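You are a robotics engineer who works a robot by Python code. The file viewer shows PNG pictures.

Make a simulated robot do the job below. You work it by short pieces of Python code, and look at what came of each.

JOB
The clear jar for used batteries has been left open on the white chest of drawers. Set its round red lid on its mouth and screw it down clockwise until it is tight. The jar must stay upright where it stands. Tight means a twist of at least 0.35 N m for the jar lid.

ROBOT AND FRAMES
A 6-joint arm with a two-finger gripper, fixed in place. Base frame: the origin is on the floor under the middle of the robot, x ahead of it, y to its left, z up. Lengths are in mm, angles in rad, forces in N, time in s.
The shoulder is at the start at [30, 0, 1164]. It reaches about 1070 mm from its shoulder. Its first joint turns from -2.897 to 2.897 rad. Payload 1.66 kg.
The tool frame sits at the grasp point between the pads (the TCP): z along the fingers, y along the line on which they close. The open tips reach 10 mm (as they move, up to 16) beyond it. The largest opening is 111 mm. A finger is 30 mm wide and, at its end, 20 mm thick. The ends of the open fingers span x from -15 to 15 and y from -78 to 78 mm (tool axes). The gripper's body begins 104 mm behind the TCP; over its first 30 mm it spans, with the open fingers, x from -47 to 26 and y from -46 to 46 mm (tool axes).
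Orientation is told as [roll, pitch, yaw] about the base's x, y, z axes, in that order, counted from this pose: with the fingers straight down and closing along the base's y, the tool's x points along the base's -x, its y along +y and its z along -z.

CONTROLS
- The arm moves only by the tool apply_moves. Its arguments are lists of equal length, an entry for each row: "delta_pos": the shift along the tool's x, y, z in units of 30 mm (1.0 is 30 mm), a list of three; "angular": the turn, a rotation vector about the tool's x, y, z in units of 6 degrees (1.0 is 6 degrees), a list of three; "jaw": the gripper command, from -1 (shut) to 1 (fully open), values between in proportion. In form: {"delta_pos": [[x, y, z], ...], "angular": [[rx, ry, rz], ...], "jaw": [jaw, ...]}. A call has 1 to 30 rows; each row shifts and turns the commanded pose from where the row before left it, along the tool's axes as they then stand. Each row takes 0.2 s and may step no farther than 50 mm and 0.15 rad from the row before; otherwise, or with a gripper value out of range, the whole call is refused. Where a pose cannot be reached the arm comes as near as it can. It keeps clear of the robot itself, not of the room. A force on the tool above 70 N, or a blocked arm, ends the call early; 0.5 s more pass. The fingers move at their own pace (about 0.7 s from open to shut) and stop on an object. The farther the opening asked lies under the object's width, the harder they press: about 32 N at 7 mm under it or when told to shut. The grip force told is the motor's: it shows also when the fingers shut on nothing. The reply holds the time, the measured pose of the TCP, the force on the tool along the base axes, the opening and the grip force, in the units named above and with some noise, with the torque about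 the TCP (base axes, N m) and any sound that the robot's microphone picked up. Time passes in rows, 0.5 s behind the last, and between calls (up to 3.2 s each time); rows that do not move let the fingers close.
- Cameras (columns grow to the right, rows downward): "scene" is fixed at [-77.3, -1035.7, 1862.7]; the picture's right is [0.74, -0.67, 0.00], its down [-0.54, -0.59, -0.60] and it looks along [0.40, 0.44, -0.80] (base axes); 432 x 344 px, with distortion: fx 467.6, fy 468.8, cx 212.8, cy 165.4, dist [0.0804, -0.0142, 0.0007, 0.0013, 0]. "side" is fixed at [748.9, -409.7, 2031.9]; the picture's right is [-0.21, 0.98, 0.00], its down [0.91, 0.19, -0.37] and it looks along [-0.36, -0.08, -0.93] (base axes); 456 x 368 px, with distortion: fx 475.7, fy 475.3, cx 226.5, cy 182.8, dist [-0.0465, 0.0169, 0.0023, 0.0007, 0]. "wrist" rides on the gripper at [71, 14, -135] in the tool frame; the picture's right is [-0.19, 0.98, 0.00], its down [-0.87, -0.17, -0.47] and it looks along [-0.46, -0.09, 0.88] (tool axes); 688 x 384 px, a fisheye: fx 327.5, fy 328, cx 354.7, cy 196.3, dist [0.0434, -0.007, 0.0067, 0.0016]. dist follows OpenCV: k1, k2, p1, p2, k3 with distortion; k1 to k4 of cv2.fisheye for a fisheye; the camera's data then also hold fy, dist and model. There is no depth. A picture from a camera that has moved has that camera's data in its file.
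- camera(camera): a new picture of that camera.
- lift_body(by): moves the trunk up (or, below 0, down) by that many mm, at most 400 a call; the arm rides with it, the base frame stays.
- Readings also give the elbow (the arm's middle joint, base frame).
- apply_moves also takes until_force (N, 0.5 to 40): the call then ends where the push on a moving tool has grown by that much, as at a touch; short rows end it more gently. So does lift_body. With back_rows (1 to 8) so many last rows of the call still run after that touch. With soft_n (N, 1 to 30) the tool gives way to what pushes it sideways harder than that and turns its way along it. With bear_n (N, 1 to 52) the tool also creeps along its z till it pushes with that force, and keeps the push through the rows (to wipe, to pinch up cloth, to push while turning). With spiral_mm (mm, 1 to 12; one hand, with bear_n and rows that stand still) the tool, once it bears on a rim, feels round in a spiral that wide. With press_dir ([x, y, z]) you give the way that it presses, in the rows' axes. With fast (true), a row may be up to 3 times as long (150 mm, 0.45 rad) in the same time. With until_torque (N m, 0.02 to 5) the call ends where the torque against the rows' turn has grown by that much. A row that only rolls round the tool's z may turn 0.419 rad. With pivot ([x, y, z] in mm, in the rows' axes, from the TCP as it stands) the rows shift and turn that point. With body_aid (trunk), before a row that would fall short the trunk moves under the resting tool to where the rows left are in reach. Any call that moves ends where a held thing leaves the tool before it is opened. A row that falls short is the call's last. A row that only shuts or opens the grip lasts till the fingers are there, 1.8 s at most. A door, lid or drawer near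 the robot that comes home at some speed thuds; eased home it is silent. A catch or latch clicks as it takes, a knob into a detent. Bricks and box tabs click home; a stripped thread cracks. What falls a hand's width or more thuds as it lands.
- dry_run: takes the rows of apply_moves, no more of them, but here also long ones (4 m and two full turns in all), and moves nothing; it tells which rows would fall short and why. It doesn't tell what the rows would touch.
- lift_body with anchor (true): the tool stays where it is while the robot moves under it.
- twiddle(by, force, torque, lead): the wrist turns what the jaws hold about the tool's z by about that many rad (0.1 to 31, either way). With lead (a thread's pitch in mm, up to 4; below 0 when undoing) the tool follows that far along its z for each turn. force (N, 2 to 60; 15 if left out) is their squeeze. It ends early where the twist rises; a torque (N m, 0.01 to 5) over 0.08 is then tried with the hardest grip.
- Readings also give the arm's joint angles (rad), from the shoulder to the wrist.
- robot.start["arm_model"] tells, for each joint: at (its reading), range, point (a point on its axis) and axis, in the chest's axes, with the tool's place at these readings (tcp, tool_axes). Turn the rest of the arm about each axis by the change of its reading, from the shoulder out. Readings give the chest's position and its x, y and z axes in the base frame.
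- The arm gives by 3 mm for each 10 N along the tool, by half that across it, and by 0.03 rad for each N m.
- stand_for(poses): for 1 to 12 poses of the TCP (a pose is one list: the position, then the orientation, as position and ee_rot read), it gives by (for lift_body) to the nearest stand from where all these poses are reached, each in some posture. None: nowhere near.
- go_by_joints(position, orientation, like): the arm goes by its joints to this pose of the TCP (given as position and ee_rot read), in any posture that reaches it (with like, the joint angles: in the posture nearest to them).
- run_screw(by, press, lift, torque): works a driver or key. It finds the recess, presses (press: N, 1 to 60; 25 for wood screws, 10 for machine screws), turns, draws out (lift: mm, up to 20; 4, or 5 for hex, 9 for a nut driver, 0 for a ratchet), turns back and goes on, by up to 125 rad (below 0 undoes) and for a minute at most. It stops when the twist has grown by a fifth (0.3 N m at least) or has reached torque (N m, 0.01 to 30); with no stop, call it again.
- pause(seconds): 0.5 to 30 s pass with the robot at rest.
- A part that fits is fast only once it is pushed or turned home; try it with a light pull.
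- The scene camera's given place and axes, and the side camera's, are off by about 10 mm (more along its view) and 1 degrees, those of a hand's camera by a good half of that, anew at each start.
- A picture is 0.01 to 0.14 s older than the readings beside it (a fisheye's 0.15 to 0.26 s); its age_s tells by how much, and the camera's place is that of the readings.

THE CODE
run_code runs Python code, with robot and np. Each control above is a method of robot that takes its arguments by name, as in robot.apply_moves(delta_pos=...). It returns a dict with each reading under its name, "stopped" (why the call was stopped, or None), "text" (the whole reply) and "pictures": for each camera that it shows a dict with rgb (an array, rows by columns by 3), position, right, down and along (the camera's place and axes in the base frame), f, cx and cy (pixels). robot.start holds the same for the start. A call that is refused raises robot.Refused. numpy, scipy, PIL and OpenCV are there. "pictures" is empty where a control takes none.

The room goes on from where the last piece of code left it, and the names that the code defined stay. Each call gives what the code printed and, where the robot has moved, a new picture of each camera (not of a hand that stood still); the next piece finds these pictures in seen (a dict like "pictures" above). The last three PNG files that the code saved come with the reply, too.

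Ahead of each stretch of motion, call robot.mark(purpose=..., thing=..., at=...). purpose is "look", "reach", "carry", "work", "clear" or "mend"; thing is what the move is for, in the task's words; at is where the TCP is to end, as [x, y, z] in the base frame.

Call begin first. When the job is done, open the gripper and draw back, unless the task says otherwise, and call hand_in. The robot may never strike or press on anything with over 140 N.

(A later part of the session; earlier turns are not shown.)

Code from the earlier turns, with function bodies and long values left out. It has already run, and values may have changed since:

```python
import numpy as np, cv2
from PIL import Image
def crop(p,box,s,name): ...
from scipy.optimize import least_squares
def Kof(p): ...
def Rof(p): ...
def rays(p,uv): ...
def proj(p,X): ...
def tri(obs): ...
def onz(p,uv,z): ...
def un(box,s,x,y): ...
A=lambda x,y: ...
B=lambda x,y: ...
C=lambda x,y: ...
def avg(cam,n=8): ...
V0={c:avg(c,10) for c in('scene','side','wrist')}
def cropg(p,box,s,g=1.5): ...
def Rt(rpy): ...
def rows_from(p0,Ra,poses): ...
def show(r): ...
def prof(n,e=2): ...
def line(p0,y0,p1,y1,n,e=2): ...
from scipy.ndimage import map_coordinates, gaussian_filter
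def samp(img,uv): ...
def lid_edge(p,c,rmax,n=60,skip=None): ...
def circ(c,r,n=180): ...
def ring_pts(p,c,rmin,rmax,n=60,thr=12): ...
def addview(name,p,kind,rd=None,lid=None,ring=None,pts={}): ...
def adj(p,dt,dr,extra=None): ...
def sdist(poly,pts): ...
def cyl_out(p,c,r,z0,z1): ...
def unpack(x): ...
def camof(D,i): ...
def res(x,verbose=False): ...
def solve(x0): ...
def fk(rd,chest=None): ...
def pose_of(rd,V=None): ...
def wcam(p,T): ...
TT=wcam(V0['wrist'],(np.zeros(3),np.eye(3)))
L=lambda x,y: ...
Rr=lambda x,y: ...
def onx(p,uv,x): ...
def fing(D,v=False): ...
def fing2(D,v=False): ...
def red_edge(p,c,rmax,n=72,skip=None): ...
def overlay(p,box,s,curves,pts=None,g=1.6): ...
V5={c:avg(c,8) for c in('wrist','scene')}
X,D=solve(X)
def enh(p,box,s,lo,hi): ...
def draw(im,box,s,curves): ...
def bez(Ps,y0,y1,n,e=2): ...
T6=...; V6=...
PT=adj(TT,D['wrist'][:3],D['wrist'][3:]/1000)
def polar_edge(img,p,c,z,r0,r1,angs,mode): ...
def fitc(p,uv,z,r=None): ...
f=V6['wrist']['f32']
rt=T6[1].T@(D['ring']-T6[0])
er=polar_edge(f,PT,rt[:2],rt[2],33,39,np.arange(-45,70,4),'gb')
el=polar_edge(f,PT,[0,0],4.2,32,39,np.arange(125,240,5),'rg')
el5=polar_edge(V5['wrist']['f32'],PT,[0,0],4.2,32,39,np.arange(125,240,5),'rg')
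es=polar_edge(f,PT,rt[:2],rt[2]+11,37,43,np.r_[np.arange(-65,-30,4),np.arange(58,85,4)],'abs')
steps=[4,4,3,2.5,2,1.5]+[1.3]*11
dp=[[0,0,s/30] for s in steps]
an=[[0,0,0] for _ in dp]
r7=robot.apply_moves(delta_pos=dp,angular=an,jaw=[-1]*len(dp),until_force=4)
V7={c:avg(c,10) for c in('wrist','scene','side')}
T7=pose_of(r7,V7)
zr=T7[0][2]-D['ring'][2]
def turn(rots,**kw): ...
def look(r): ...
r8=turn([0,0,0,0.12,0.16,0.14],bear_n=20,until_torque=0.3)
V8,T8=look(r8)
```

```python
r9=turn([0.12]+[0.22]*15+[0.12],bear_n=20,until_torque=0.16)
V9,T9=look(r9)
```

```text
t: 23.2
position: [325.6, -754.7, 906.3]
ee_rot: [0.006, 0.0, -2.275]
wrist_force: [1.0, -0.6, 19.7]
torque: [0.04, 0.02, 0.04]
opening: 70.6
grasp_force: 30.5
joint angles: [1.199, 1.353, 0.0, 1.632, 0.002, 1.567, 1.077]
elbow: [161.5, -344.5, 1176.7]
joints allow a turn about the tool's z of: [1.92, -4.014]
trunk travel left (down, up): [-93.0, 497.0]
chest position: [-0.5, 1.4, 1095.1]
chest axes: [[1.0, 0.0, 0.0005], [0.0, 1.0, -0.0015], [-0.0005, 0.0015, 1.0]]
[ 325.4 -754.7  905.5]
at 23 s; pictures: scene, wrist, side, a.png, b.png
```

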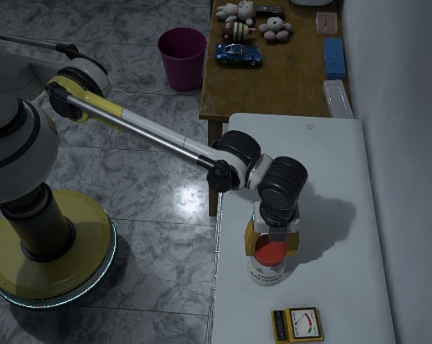

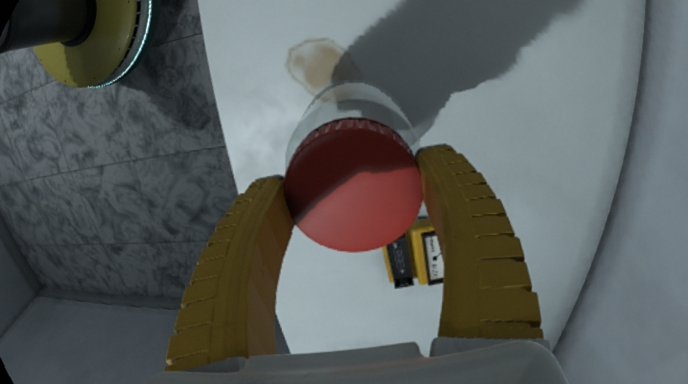

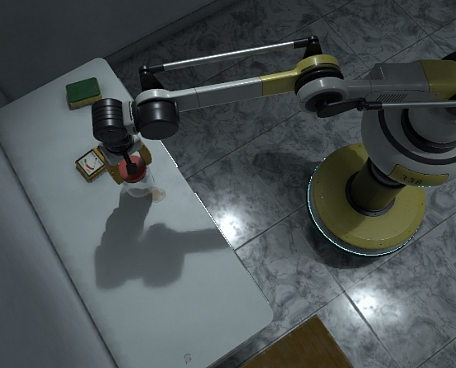

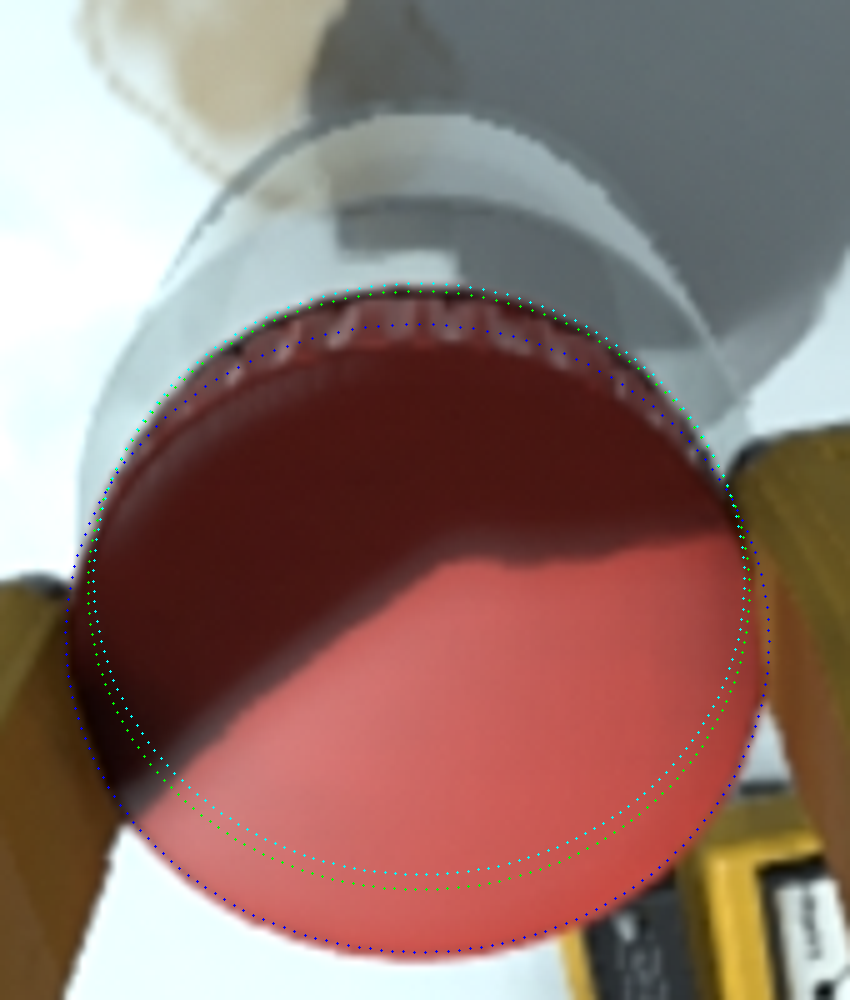

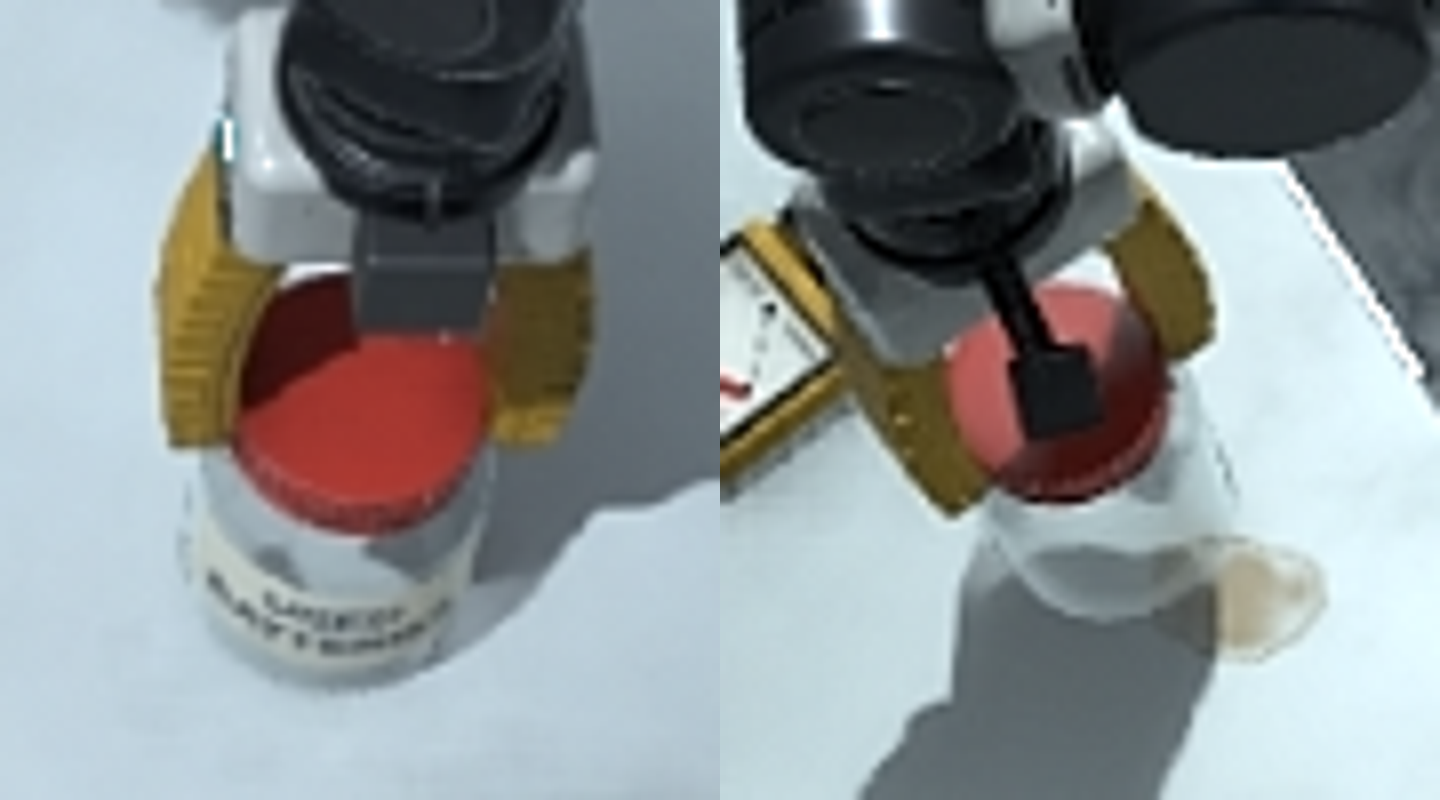

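```python
r10=turn([0.1]*18,bear_n=26,until_torque=0.22)
V10,T10=look(r10)
```

```text
t: 25.1
position: [324.3, -755.8, 905.9]
ee_rot: [-0.001, 0.002, -2.832]
wrist_force: [-0.8, 0.7, 5.9]
torque: [0.07, 0.02, 0.01]
opening: 68.7
grasp_force: 31.4
joint angles: [1.201, 1.36, 0.0, 1.62, 0.002, 1.571, 1.634]
elbow: [161.2, -341.2, 1174.4]
joints allow a turn about the tool's z of: [1.222, -4.538]
trunk travel left (down, up): [-93.0, 497.0]
chest position: [0.5, -0.5, 1094.8]
chest axes: [[1.0, 0.0, 0.0002], [0.0, 1.0, -0.0003], [-0.0002, 0.0003, 1.0]]
stopped in row 7: the torque grew by the amount asked; the commanded pose is now the measured one
[ 323.6 -755.5  906.2]
at 25 s; pictures: scene, wrist, side, a.png, b.png
```

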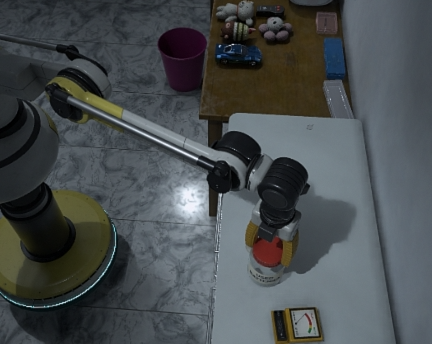

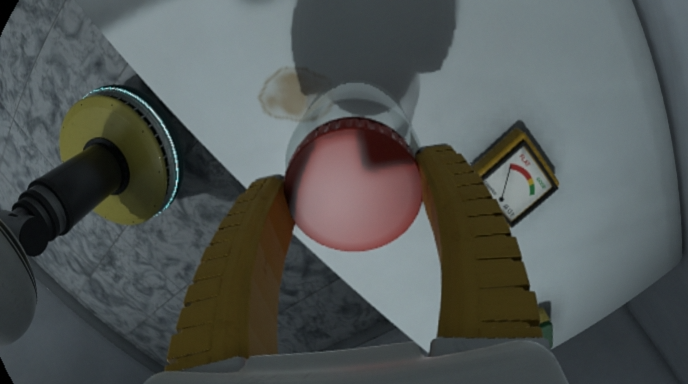

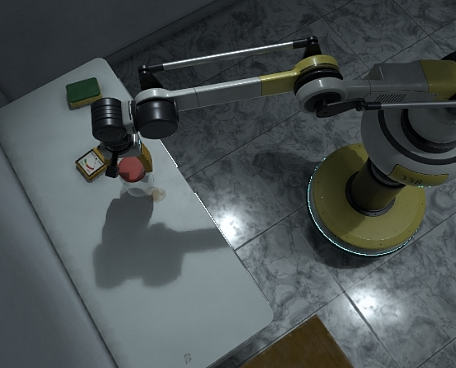

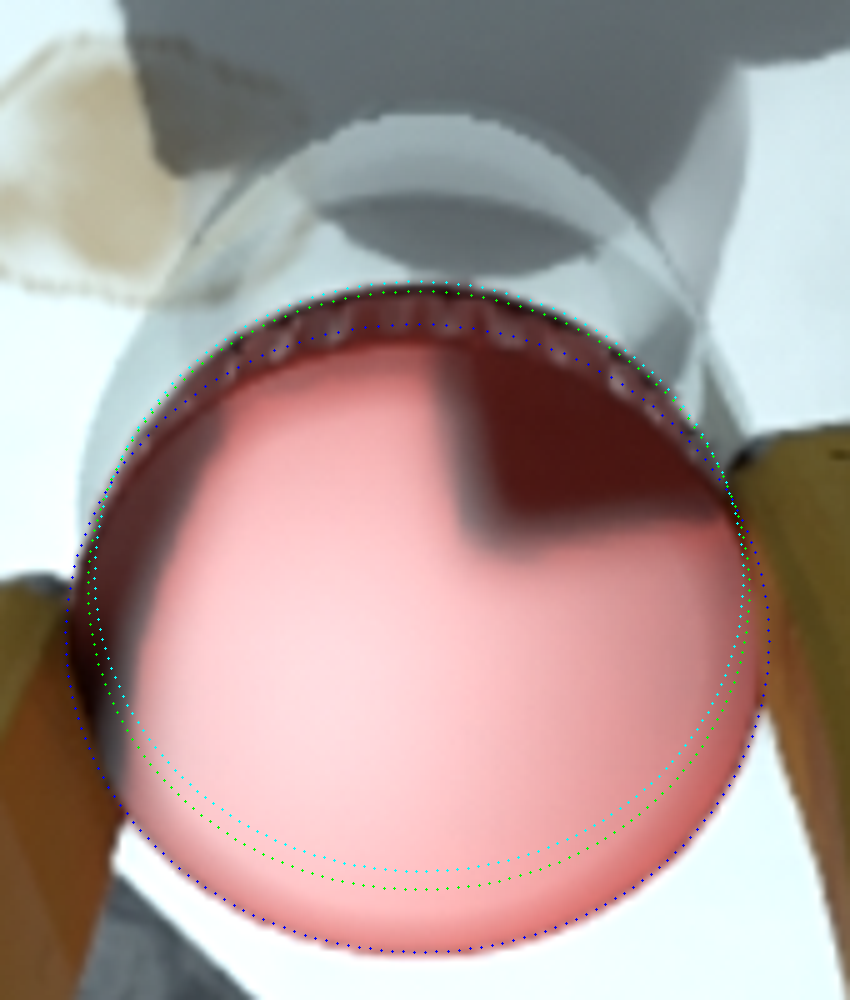

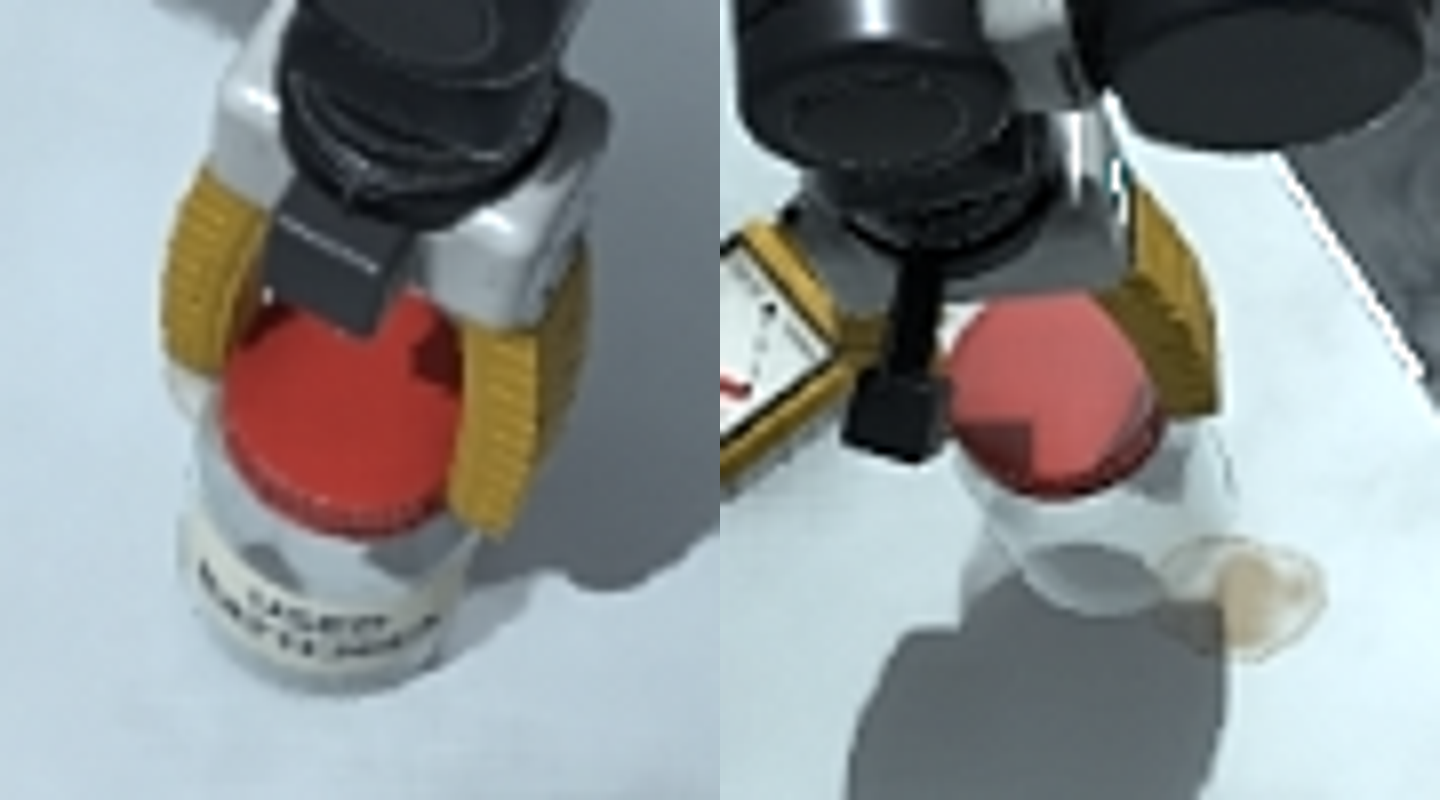

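```python
r11=turn([0]*5+[0.025]*5,bear_n=40,until_torque=0.6)
V11,T11=look(r11)
```

```text
t: 27.9
position: [323.1, -754.8, 893.0]
ee_rot: [0.002, -0.002, -2.948]
wrist_force: [-2.0, -2.3, 32.3]
torque: [0.03, 0.01, 0.15]
opening: 72.0
grasp_force: 28.9
joint angles: [1.201, 1.374, 0.0, 1.655, 0.0, 1.571, 1.747]
elbow: [163.7, -340.9, 1166.7]
joints allow a turn about the tool's z of: [1.222, -4.712]
trunk travel left (down, up): [-93.0, 497.0]
chest position: [0.0, 3.6, 1094.2]
chest axes: [[1.0, 0.0, 0.0011], [0.0, 1.0, -0.0023], [-0.0011, 0.0023, 1.0]]
[ 323.2 -755.4  890.5]
at 28 s; pictures: scene, wrist, side, a.png, b.png
```

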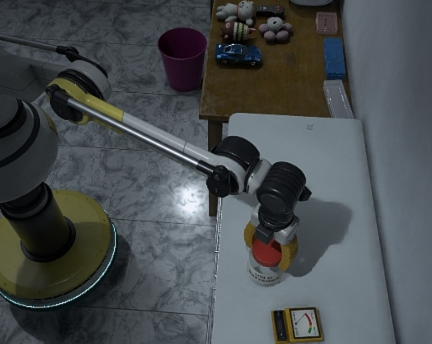

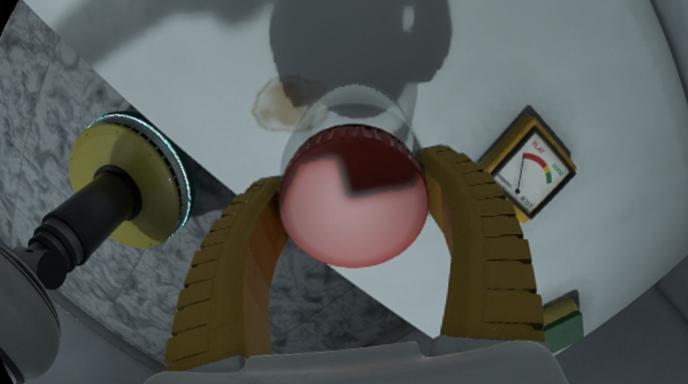

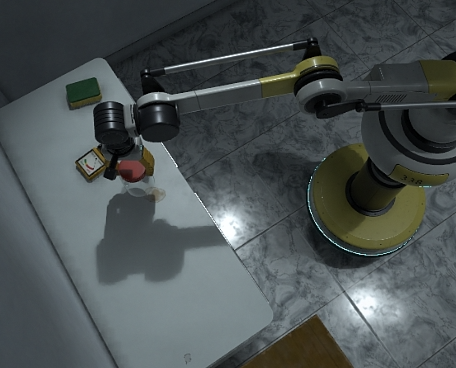

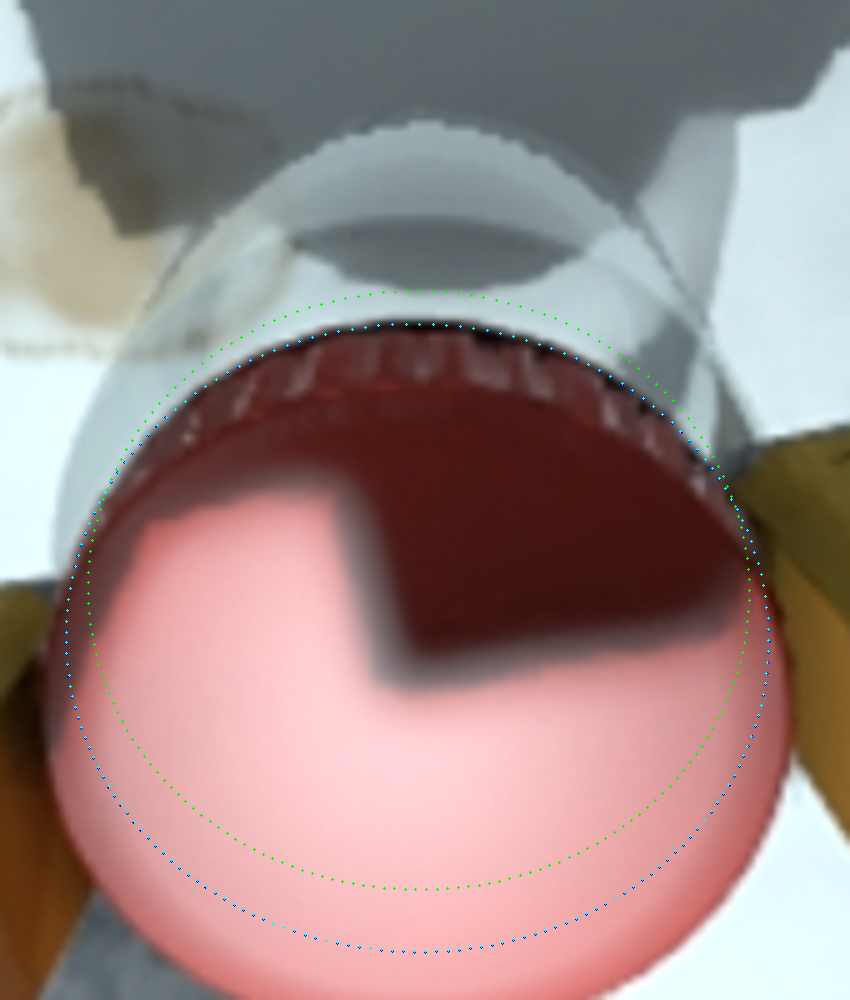

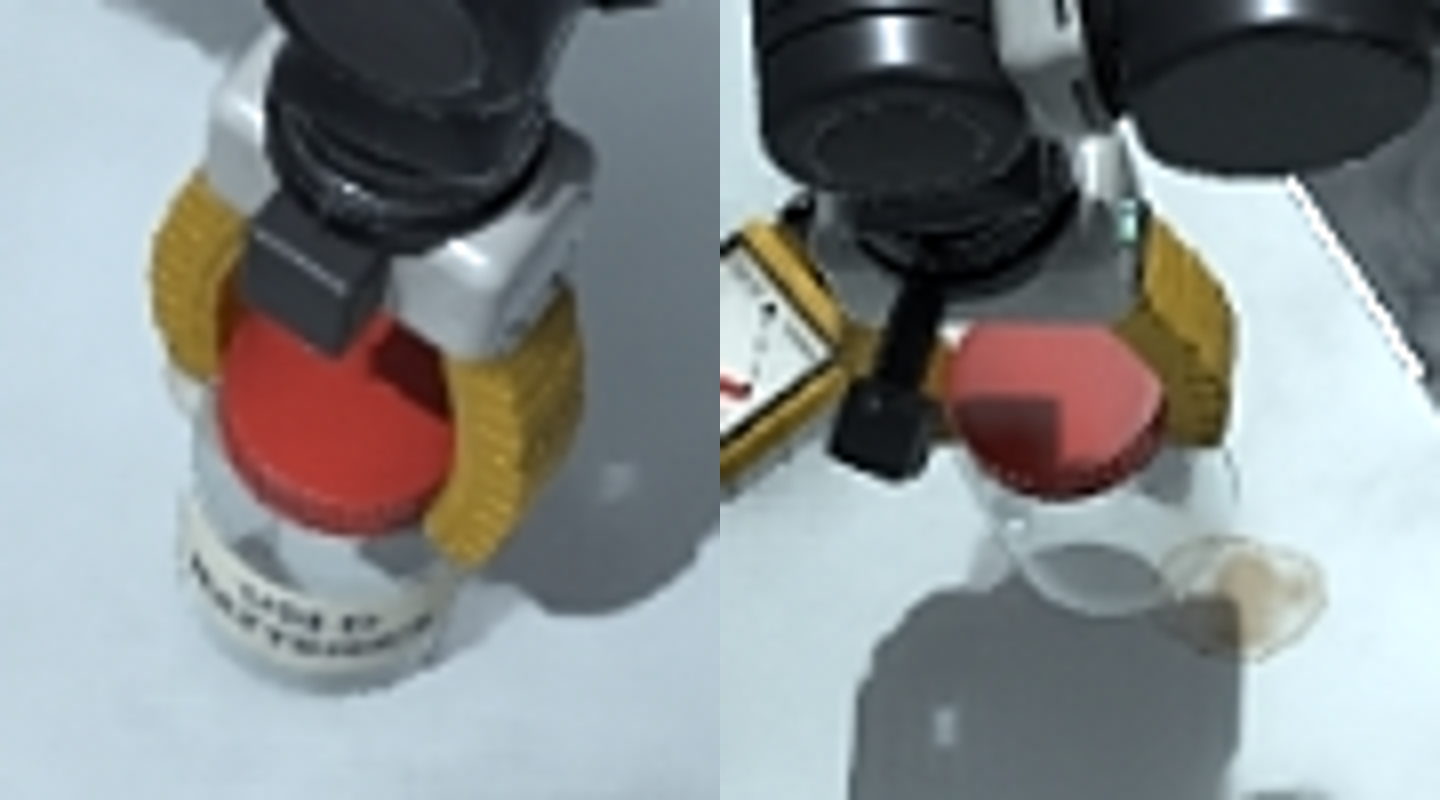

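```python
PS=camof(D,0); PD=camof(D,1)
def unwrap(V,c,a0=-200,a1=-50,da=0.25,r=40.3):
    A_=np.radians(np.arange(a0,a1,da)); Z=np.arange(870,800,-0.5)
    aa,zz=np.meshgrid(A_,Z)
    uv=proj(PS,np.c_[c[0]+r*np.cos(aa.ravel()),c[1]+r*np.sin(aa.ravel()),zz.ravel()])
    g=V['scene']['f32'].mean(2)
    return map_coordinates(g,[uv[:,1],uv[:,0]],order=3).reshape(aa.shape)
U0=unwrap(V0,D['ring'])
def jar_rot(V,c):
    U=unwrap(V,c); hp=lambda u:(u-gaussian_filter(u,(1,25))).astype(np.float32)
    t=hp(U0)[45:105,170:400]
    m=cv2.matchTemplate(hp(U),t,cv2.TM_CCOEFF_NORMED); j=np.unravel_index(m.argmax(),m.shape)
    return U,((j[1]-170)*0.25,(j[0]-45)*.5,round(float(m.max()),2))
Us=[U0]
for V,T in((V7,T7),(V8,T8),(V9,T9),(V10,T10),(V11,T11)):
    U,o=jar_rot(V,T[0]);Us.append(U);print(o)
im=Image.fromarray(np.clip(np.vstack(Us)*1.8,0,255).astype(np.uint8)); im.save('a.png')
def knurl(V,z0,z1):
    A_=np.radians(np.arange(-35,55,0.1)); Z=np.linspace(z0,z1,60)
    aa,zz=np.meshgrid(A_,Z)
    uv=proj(PT,np.c_[35.3*np.cos(aa.ravel()),35.3*np.sin(aa.ravel()),zz.ravel()])
    return np.stack([map_coordinates(V['wrist']['f32'][...,k],[uv[:,1],uv[:,0]],order=3).reshape(aa.shape) for k in range(3)],-1)
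for V in(V7,V8,V9,V10,V11):
    for z in(4.2,2,0,-4,-7,-9,-11):
        e=polar_edge(V['wrist']['f32'],PT,[0,0],z,30,42,np.arange(130,240,5),'rg'); print(z,fitc(PT,e,z,35.7)[0],end='; ')
    print()
Image.fromarray(np.clip(np.vstack([knurl(V7,-4,22),knurl(V8,-5,21),knurl(V9,-5,21),knurl(V10,-4,22),knurl(V11,-17,9)])*2.5,0,255).astype(np.uint8)).save('b.png')
a=Image.new('RGB',(1260,1440)); a.paste(cropg(V10['wrist'],(140,120,560,360),3,2.2),(0,0)); a.paste(cropg(V11['wrist'],(140,120,560,360),3,2.2),(0,720)); a.save('c.png')
```

```text
(np.float64(-0.75), np.float64(-1.5), 0.89)
(np.float64(-1.0), np.float64(-3.5), 0.92)
(np.float64(-2.25), np.float64(1.0), 0.85)
(np.float64(-8.0), np.float64(1.0), 0.76)
(np.float64(-11.25), np.float64(-0.5), 0.76)
4.2 [-0.15 -0.09]; 2 [1.56 0.21]; 0 [3.13 0.47]; -4 [5.63 0.41]; -7 [ 1.16 -4.67]; -9 [-1.82  6.53]; -11 [-4.81  1.55]; 
4.2 [-0.75 -0.06]; 2 [1.   0.23]; 0 [2.59 0.5 ]; -4 [5.44 0.65]; -7 [ 5.41 -1.17]; -9 [-0.63 -2.73]; -11 [-0.35  0.73]; 
4.2 [-1.21 -0.26]; 2 [0.56 0.06]; 0 [2.14 0.36]; -4 [5.19 0.88]; -7 [5.78 0.36]; -9 [ 0.96 -6.17]; -11 [-0.45 -0.07]; 
4.2 [-0.83 -0.2 ]; 2 [0.95 0.12]; 0 [2.51 0.37]; -4 [5.44 0.58]; -7 [ 5.   -1.92]; -9 [ 0.76 -0.45]; -11 [ 1.26 -2.45]; 
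4.2 [5.66 0.89]; 2 [4.36 3.56]; 0 [0.21 8.79]; -4 [-5.85 -0.98]; -7 [-3.38 -0.77]; -9 [-1.59 -0.48]; -11 [ 0.19 -0.2 ];
at 28 s; pictures: a.png, b.png, c.png
```

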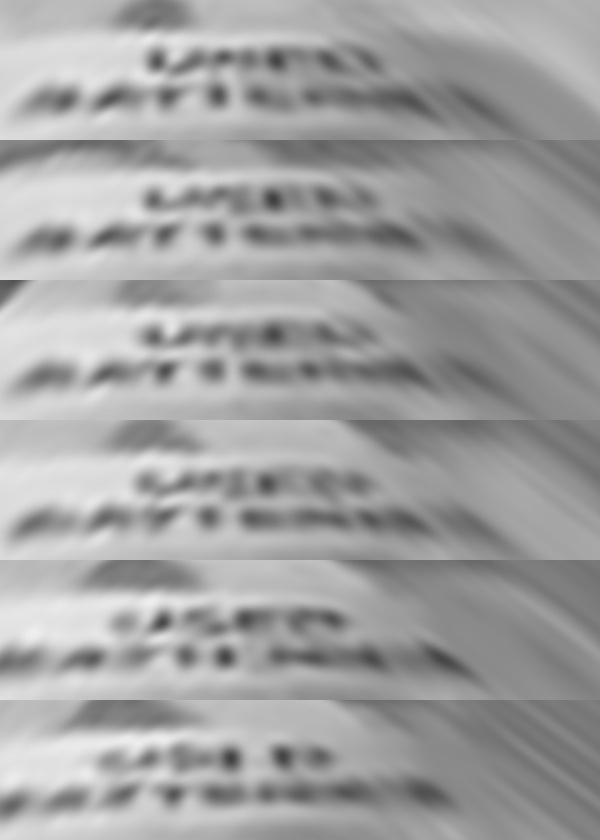

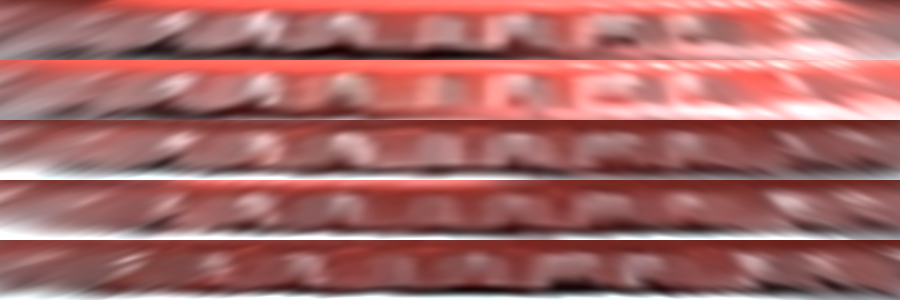

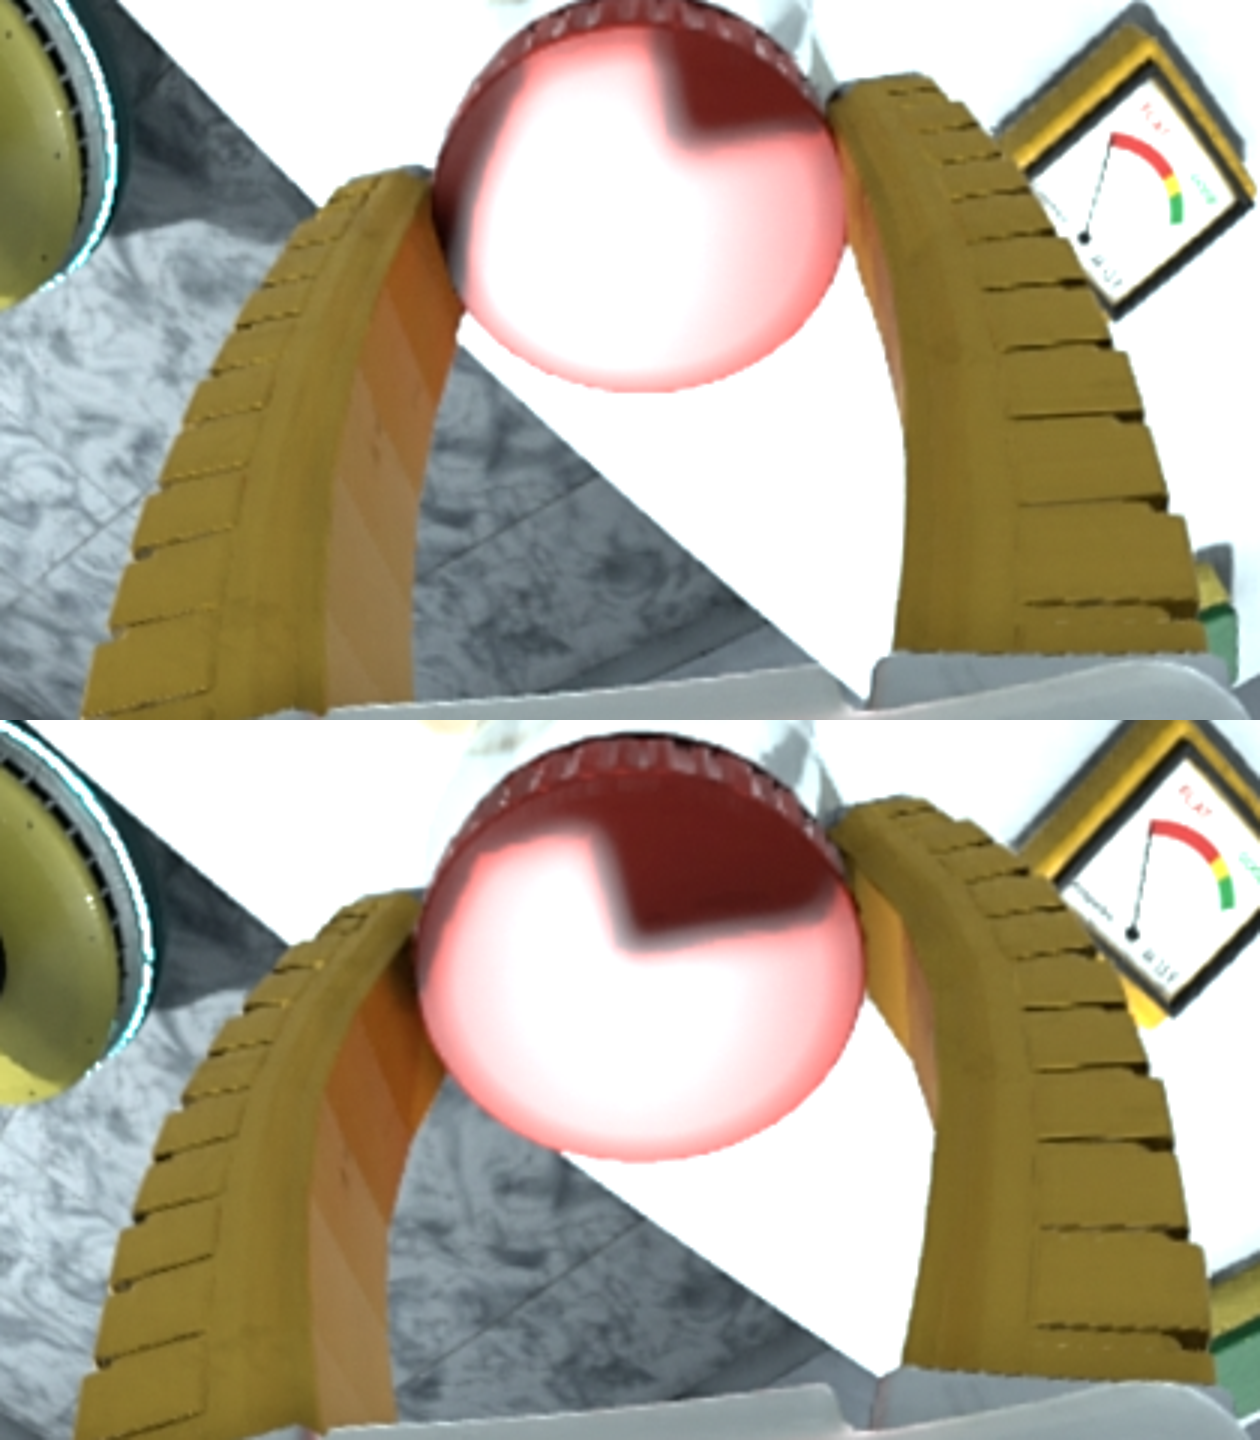

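```python
robot.mark(purpose='mend',thing='round red lid',at=[323.5,-755.5,909])
steps=[4,5,5,5,5,3]
r12=robot.apply_moves(delta_pos=[[0,0,-s/30] for s in steps],angular=[[0,0,0]]*6,jaw=[0.55]*6); show(r12)
V12,T12=look(r12)
z=T12[0][2]-902.5
for zz in(z-2,z,z+2):
    e=polar_edge(V12['wrist']['f32'],PT,[0,0],zz,30,42,np.arange(100,270,5),'rg'); print(zz,fitc(PT,e,zz),fitc(PT,e,zz,35.7))
print(jar_rot(V12,T12[0])[1])
```

```text
t: 29.5
position: [324.4, -755.0, 905.4]
ee_rot: [0.002, -0.001, -2.955]
wrist_force: [0.3, 0.1, -0.4]
torque: [-0.01, 0.01, 0.01]
opening: 85.7
grasp_force: 0.9
joint angles: [1.199, 1.346, 0.0, 1.635, 0.0, 1.569, 1.758]
elbow: [162.2, -340.6, 1181.5]
joints allow a turn about the tool's z of: [1.222, -4.712]
trunk travel left (down, up): [-93.0, 497.0]
chest position: [-0.4, 0.4, 1095.6]
chest axes: [[1.0, 0.0, 0.0001], [0.0, 1.0, -0.0001], [-0.0001, 0.0001, 1.0]]
[ 324.3 -754.9  906.6]
2.085560369247787 (array([-1.49, -1.03, 35.2 ]), 0.06) (array([-0.87, -1.02]), 0.19)
4.085560369247787 (array([-2.54, -1.3 , 35.71]), 0.08) (array([-2.55, -1.3 ]), 0.08)
6.085560369247787 (array([-3.63, -1.56, 36.18]), 0.08) (array([-4.23, -1.59]), 0.21)
(np.float64(-11.0), np.float64(1.5), 0.76)
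at 29 s; pictures: scene, wrist, side, a.png, b.png
```

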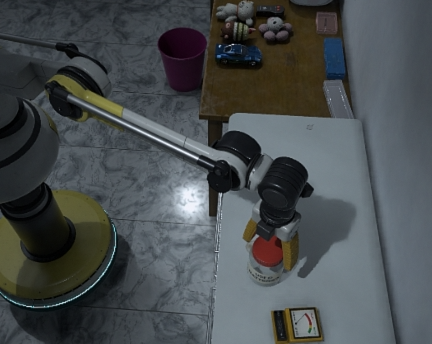

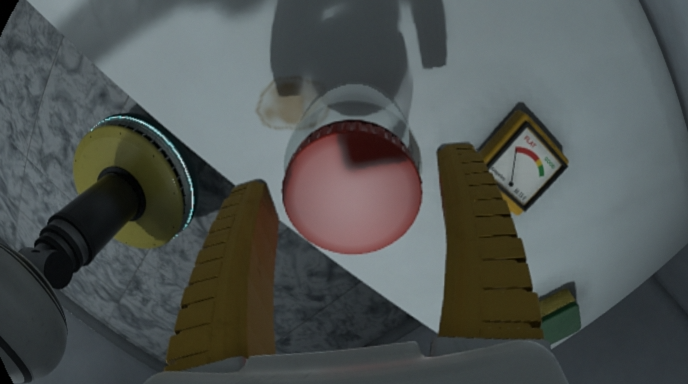

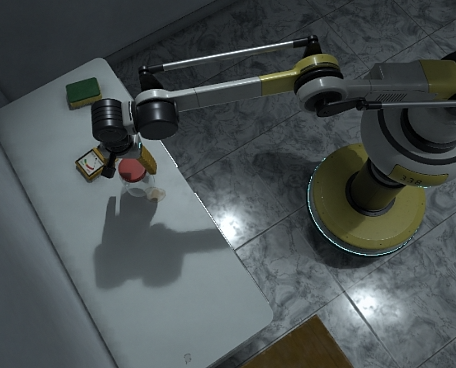

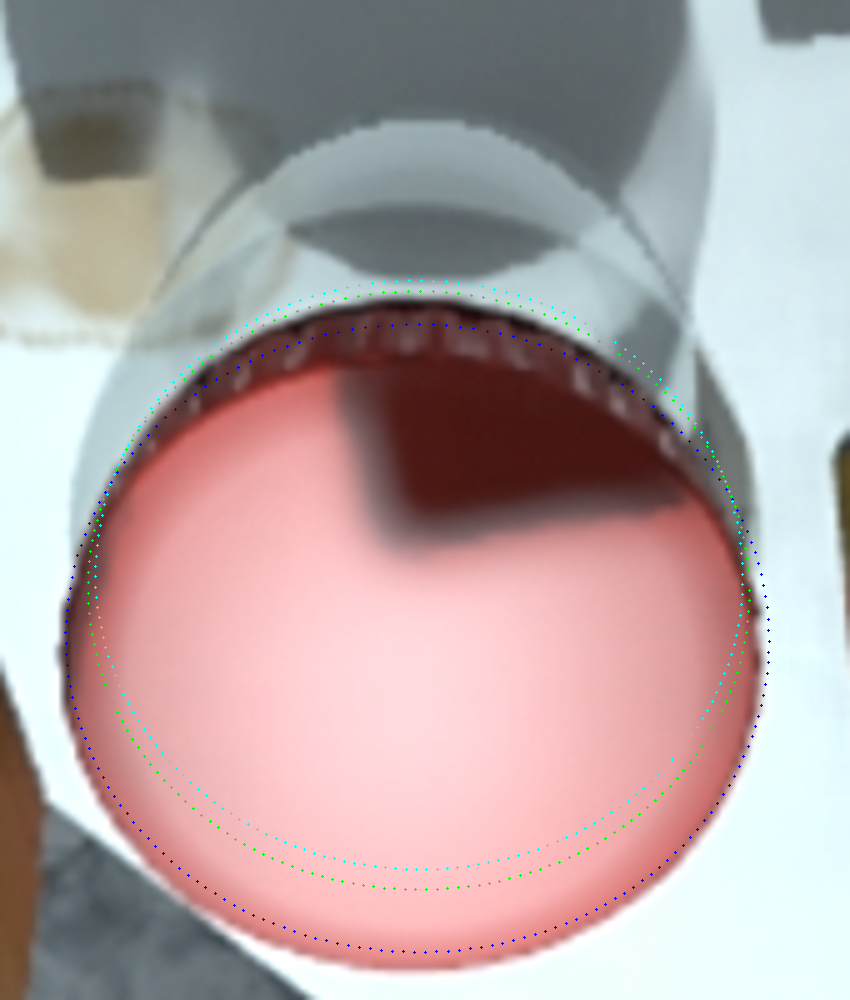

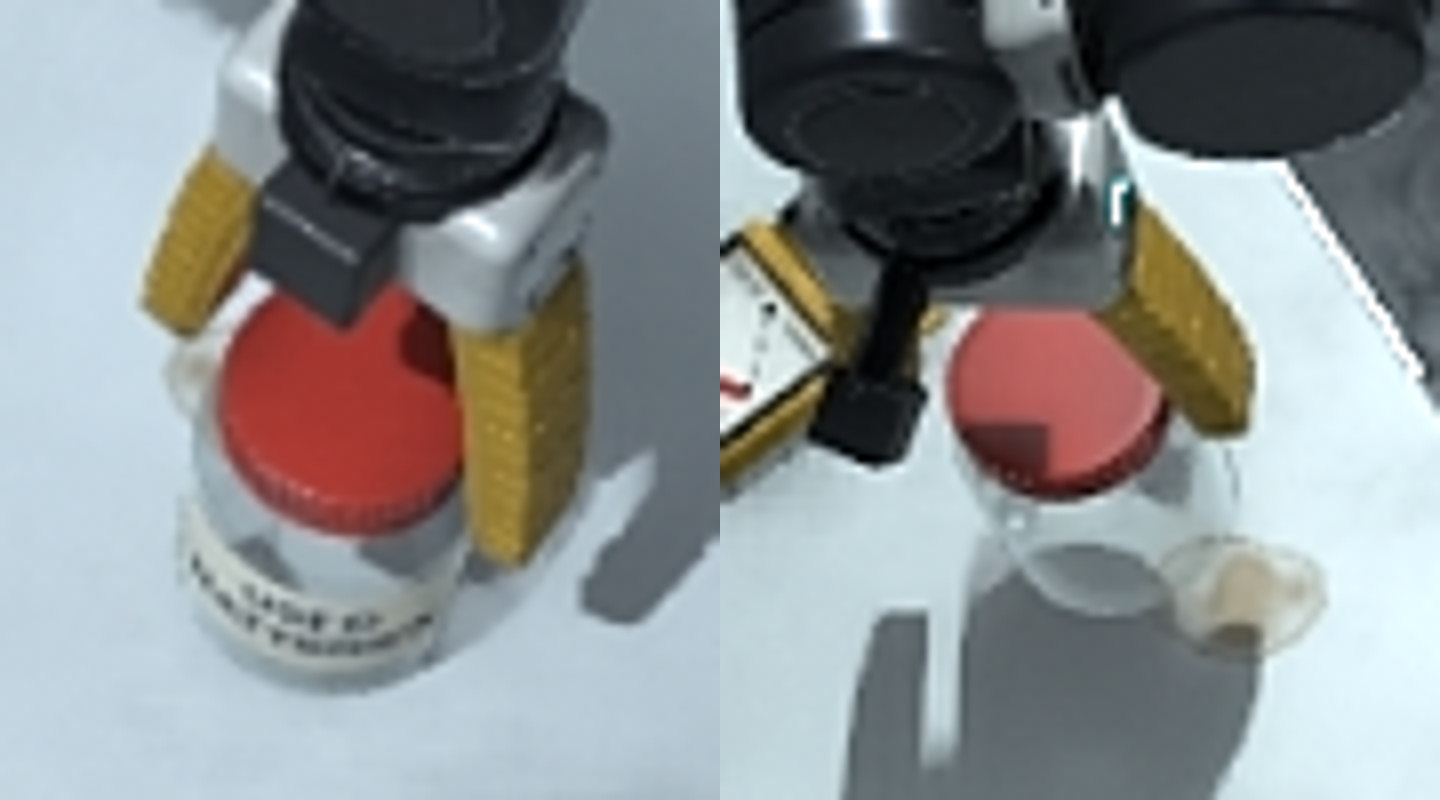

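```python
robot.mark(purpose='mend',thing='round red lid',at=[322,-754.3,909.5])
r13=robot.apply_moves(delta_pos=[[-2.2/30,-1.2/30,-3/30],[0,0,0]],angular=[[0,0,0]]*2,jaw=[0.55,-1]); show(r13)
V13={c:avg(c,8) for c in('wrist','scene')}; T13=pose_of(r13,V13); print(T13[0])
for zz in(5,7,9):
    e=polar_edge(V13['wrist']['f32'],PT,[0,0],zz,30,42,np.arange(125,245,5),'rg'); print(zz,fitc(PT,e,zz),fitc(PT,e,zz,35.7))
if 66<r13['opening']<71 and r13['grasp_force']>28:
    robot.mark(purpose='work',thing='round red lid',at=[322,-754.3,908])
    r14=turn([0]*5+[0.035]*6,bear_n=26,until_torque=0.42)
    V14,T14=look(r14)
    print(jar_rot(V14,T14[0])[1])
```

```text
t: 31.1
position: [321.5, -754.0, 909.1]
ee_rot: [0.002, -0.001, -2.955]
wrist_force: [0.5, 0.9, -0.1]
torque: [0.03, 0.0, 0.01]
opening: 68.7
grasp_force: 32.4
joint angles: [1.201, 1.332, 0.0, 1.642, 0.0, 1.569, 1.756]
elbow: [158.1, -337.6, 1184.8]
joints allow a turn about the tool's z of: [1.222, -4.712]
trunk travel left (down, up): [-93.0, 497.0]
chest position: [-0.3, 0.3, 1095.6]
chest axes: [[1.0, 0.0, 0.0], [0.0, 1.0, 0.0], [0.0, 0.0, 1.0]]
[ 321.82932504 -754.12634101  909.42900211]
5 (array([ 0.93, -0.04, 35.  ]), 0.06) (array([ 1.74, -0.  ]), 0.13)
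7 (array([-2.000e-02, -2.900e-01,  3.554e+01]), 0.07) (array([ 0.16, -0.29]), 0.07)
9 (array([-1.04, -0.55, 36.01]), 0.06) (array([-1.4 , -0.56]), 0.08)
t: 34.5
position: [321.2, -752.4, 906.4]
ee_rot: [-0.004, 0.007, 3.125]
wrist_force: [-0.4, 0.4, 25.7]
torque: [-0.03, -0.17, 0.29]
opening: 72.8
grasp_force: 29.3
joint angles: [1.203, 1.346, 0.0, 1.641, 0.007, 1.574, 1.957]
elbow: [162.3, -341.4, 1177.5]
joints allow a turn about the tool's z of: [1.047, -4.887]
trunk travel left (down, up): [-93.0, 497.0]
chest position: [-1.5, 1.9, 1095.7]
chest axes: [[1.0, 0.0, 0.0007], [0.0, 1.0, -0.002], [-0.0007, 0.002, 1.0]]
[ 321.9 -753.2  905.6]
(np.float64(-21.25), np.float64(-2.5), 0.73)
at 34 s; pictures: scene, wrist, side, a.png, b.png
```

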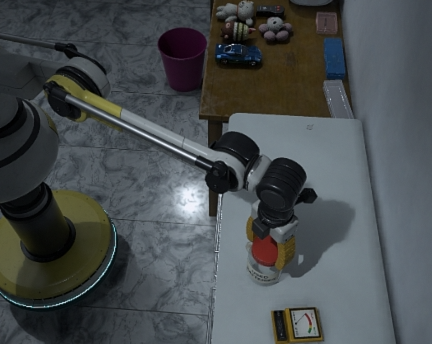

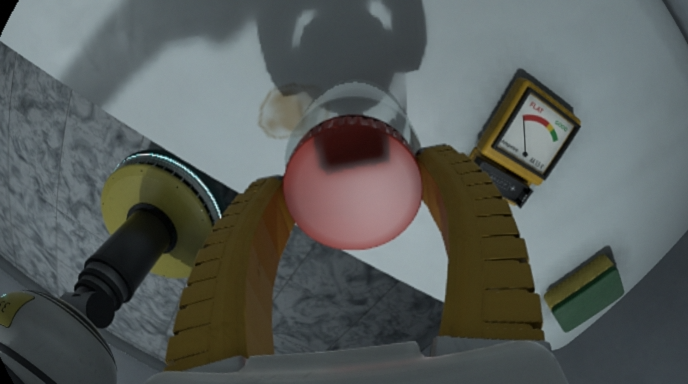

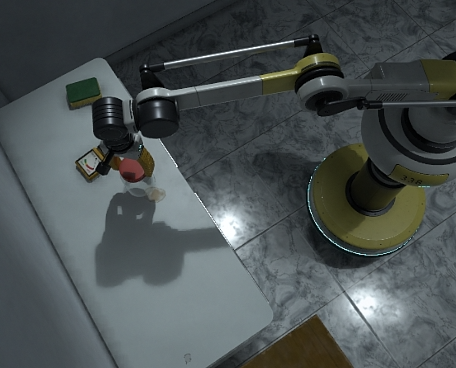

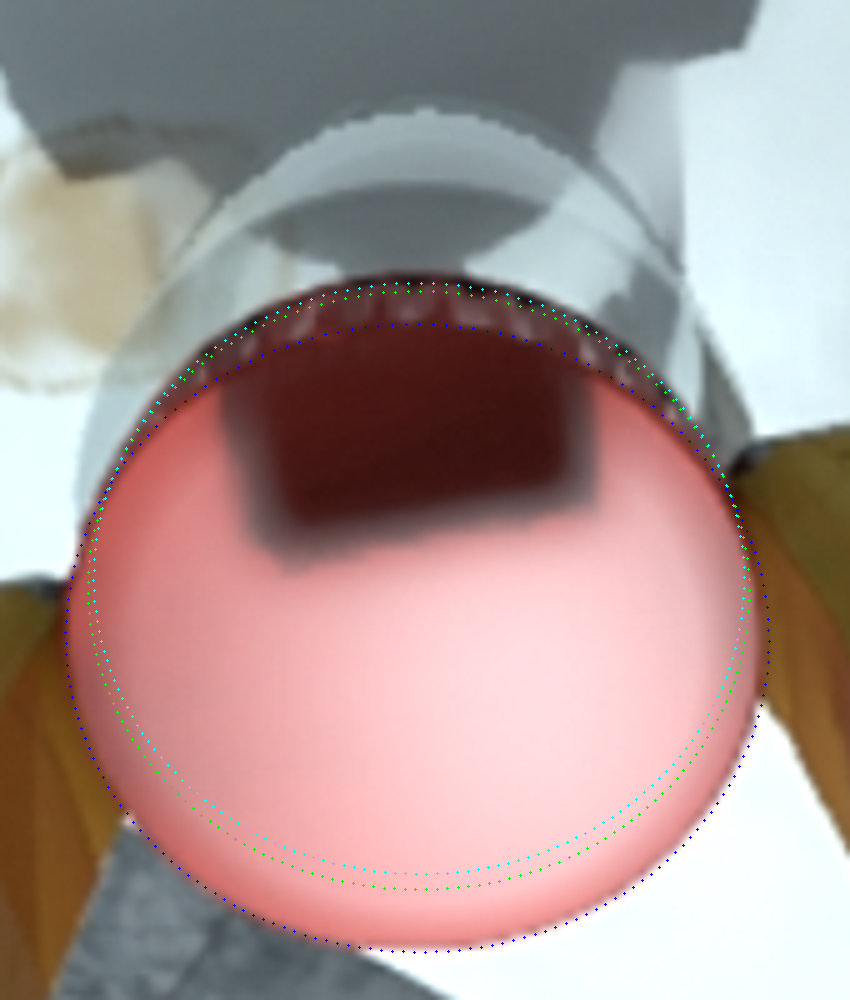

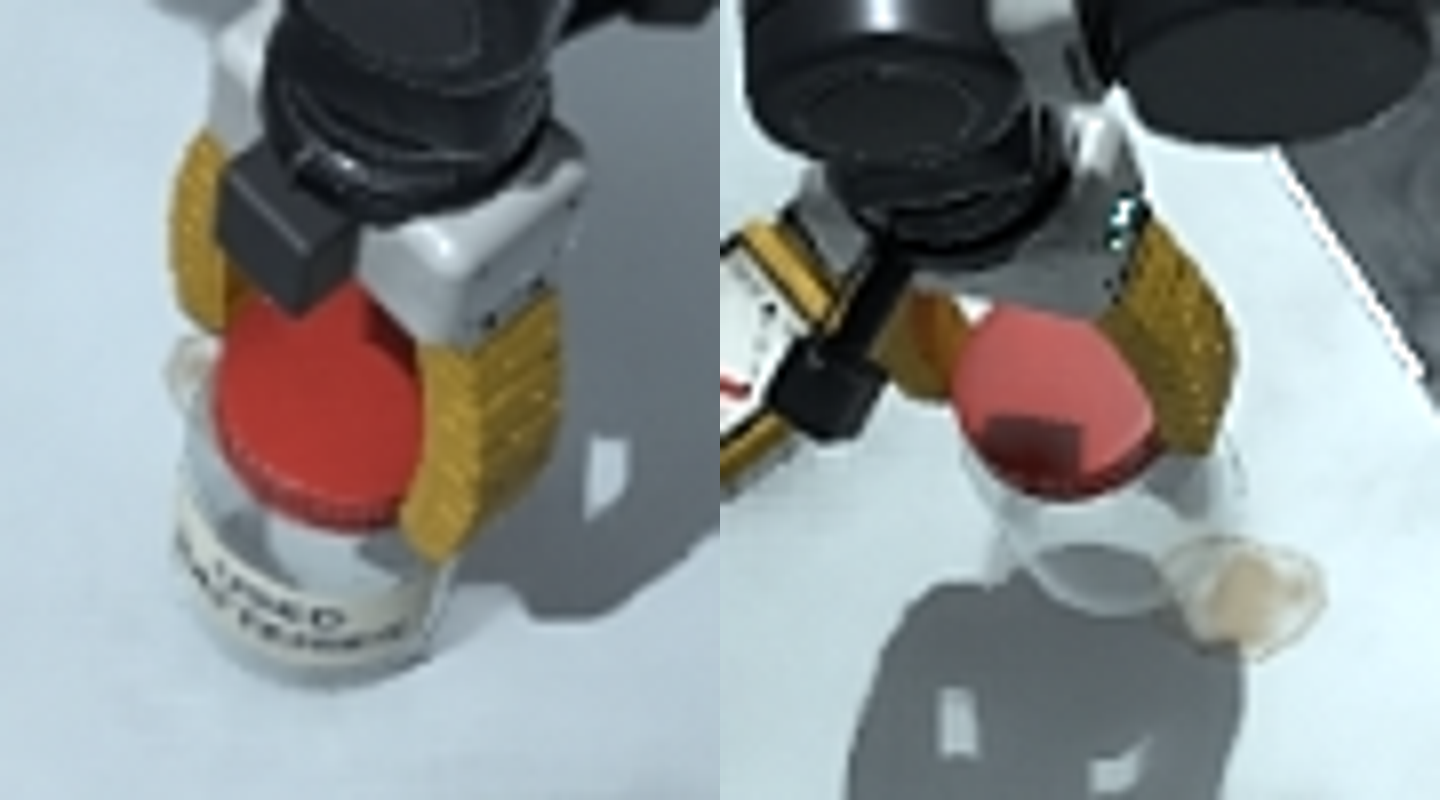

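```python
robot.mark(purpose='mend',thing='clear jar',at=[323.5,-755.5,909])
p0=T14[0]; y0=3.125
Rs=Rt([0,0,y0])
poses=[(p0+[0,0,4],Rs),(p0+[0,0,9],Rt([0,0,y0+0.005])),(p0+[0,0,11.5],Rt([0,0,y0+0.01]))]+line(p0+[0,0,11.5],y0+0.01,p0+[1.5,-2,11.5],y0+0.45,5,1)
dp,an=rows_from(p0,Rs,poses)
r15=robot.apply_moves(delta_pos=dp,angular=an,jaw=[-1]*len(dp)); show(r15)
V15,T15=look(r15)
print(jar_rot(V15,T15[0])[1])
for zz in(5,7,9):
    e=polar_edge(V15['wrist']['f32'],PT,[0,0],zz,30,42,np.arange(125,245,5),'rg'); print(zz,fitc(PT,e,zz),fitc(PT,e,zz,35.7))
```

```text
t: 36.4
position: [323.3, -755.9, 909.0]
ee_rot: [0.001, 0.003, -2.716]
wrist_force: [0.1, -0.3, 5.8]
torque: [0.02, -0.09, -0.05]
opening: 69.5
grasp_force: 27.1
joint angles: [1.201, 1.363, 0.0, 1.613, 0.003, 1.571, 1.515]
elbow: [159.9, -340.7, 1171.7]
joints allow a turn about the tool's z of: [1.396, -4.538]
trunk travel left (down, up): [-93.0, 497.0]
chest position: [-0.3, -0.1, 1094.0]
chest axes: [[1.0, 0.0, 0.0], [0.0, 1.0, -0.0002], [0.0, 0.0002, 1.0]]
[ 323.9 -756.2  908.1]
(np.float64(5.0), np.float64(-2.5), 0.85)
5 (array([ 0.45, -0.18, 35.14]), 0.06) (array([ 1.09, -0.16]), 0.11)
7 (array([-0.57, -0.39, 35.61]), 0.08) (array([-0.47, -0.39]), 0.08)
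9 (array([-1.51, -0.63, 36.16]), 0.07) (array([-2.05, -0.66]), 0.11)
at 36 s; pictures: scene, wrist, side, a.png, b.png
```

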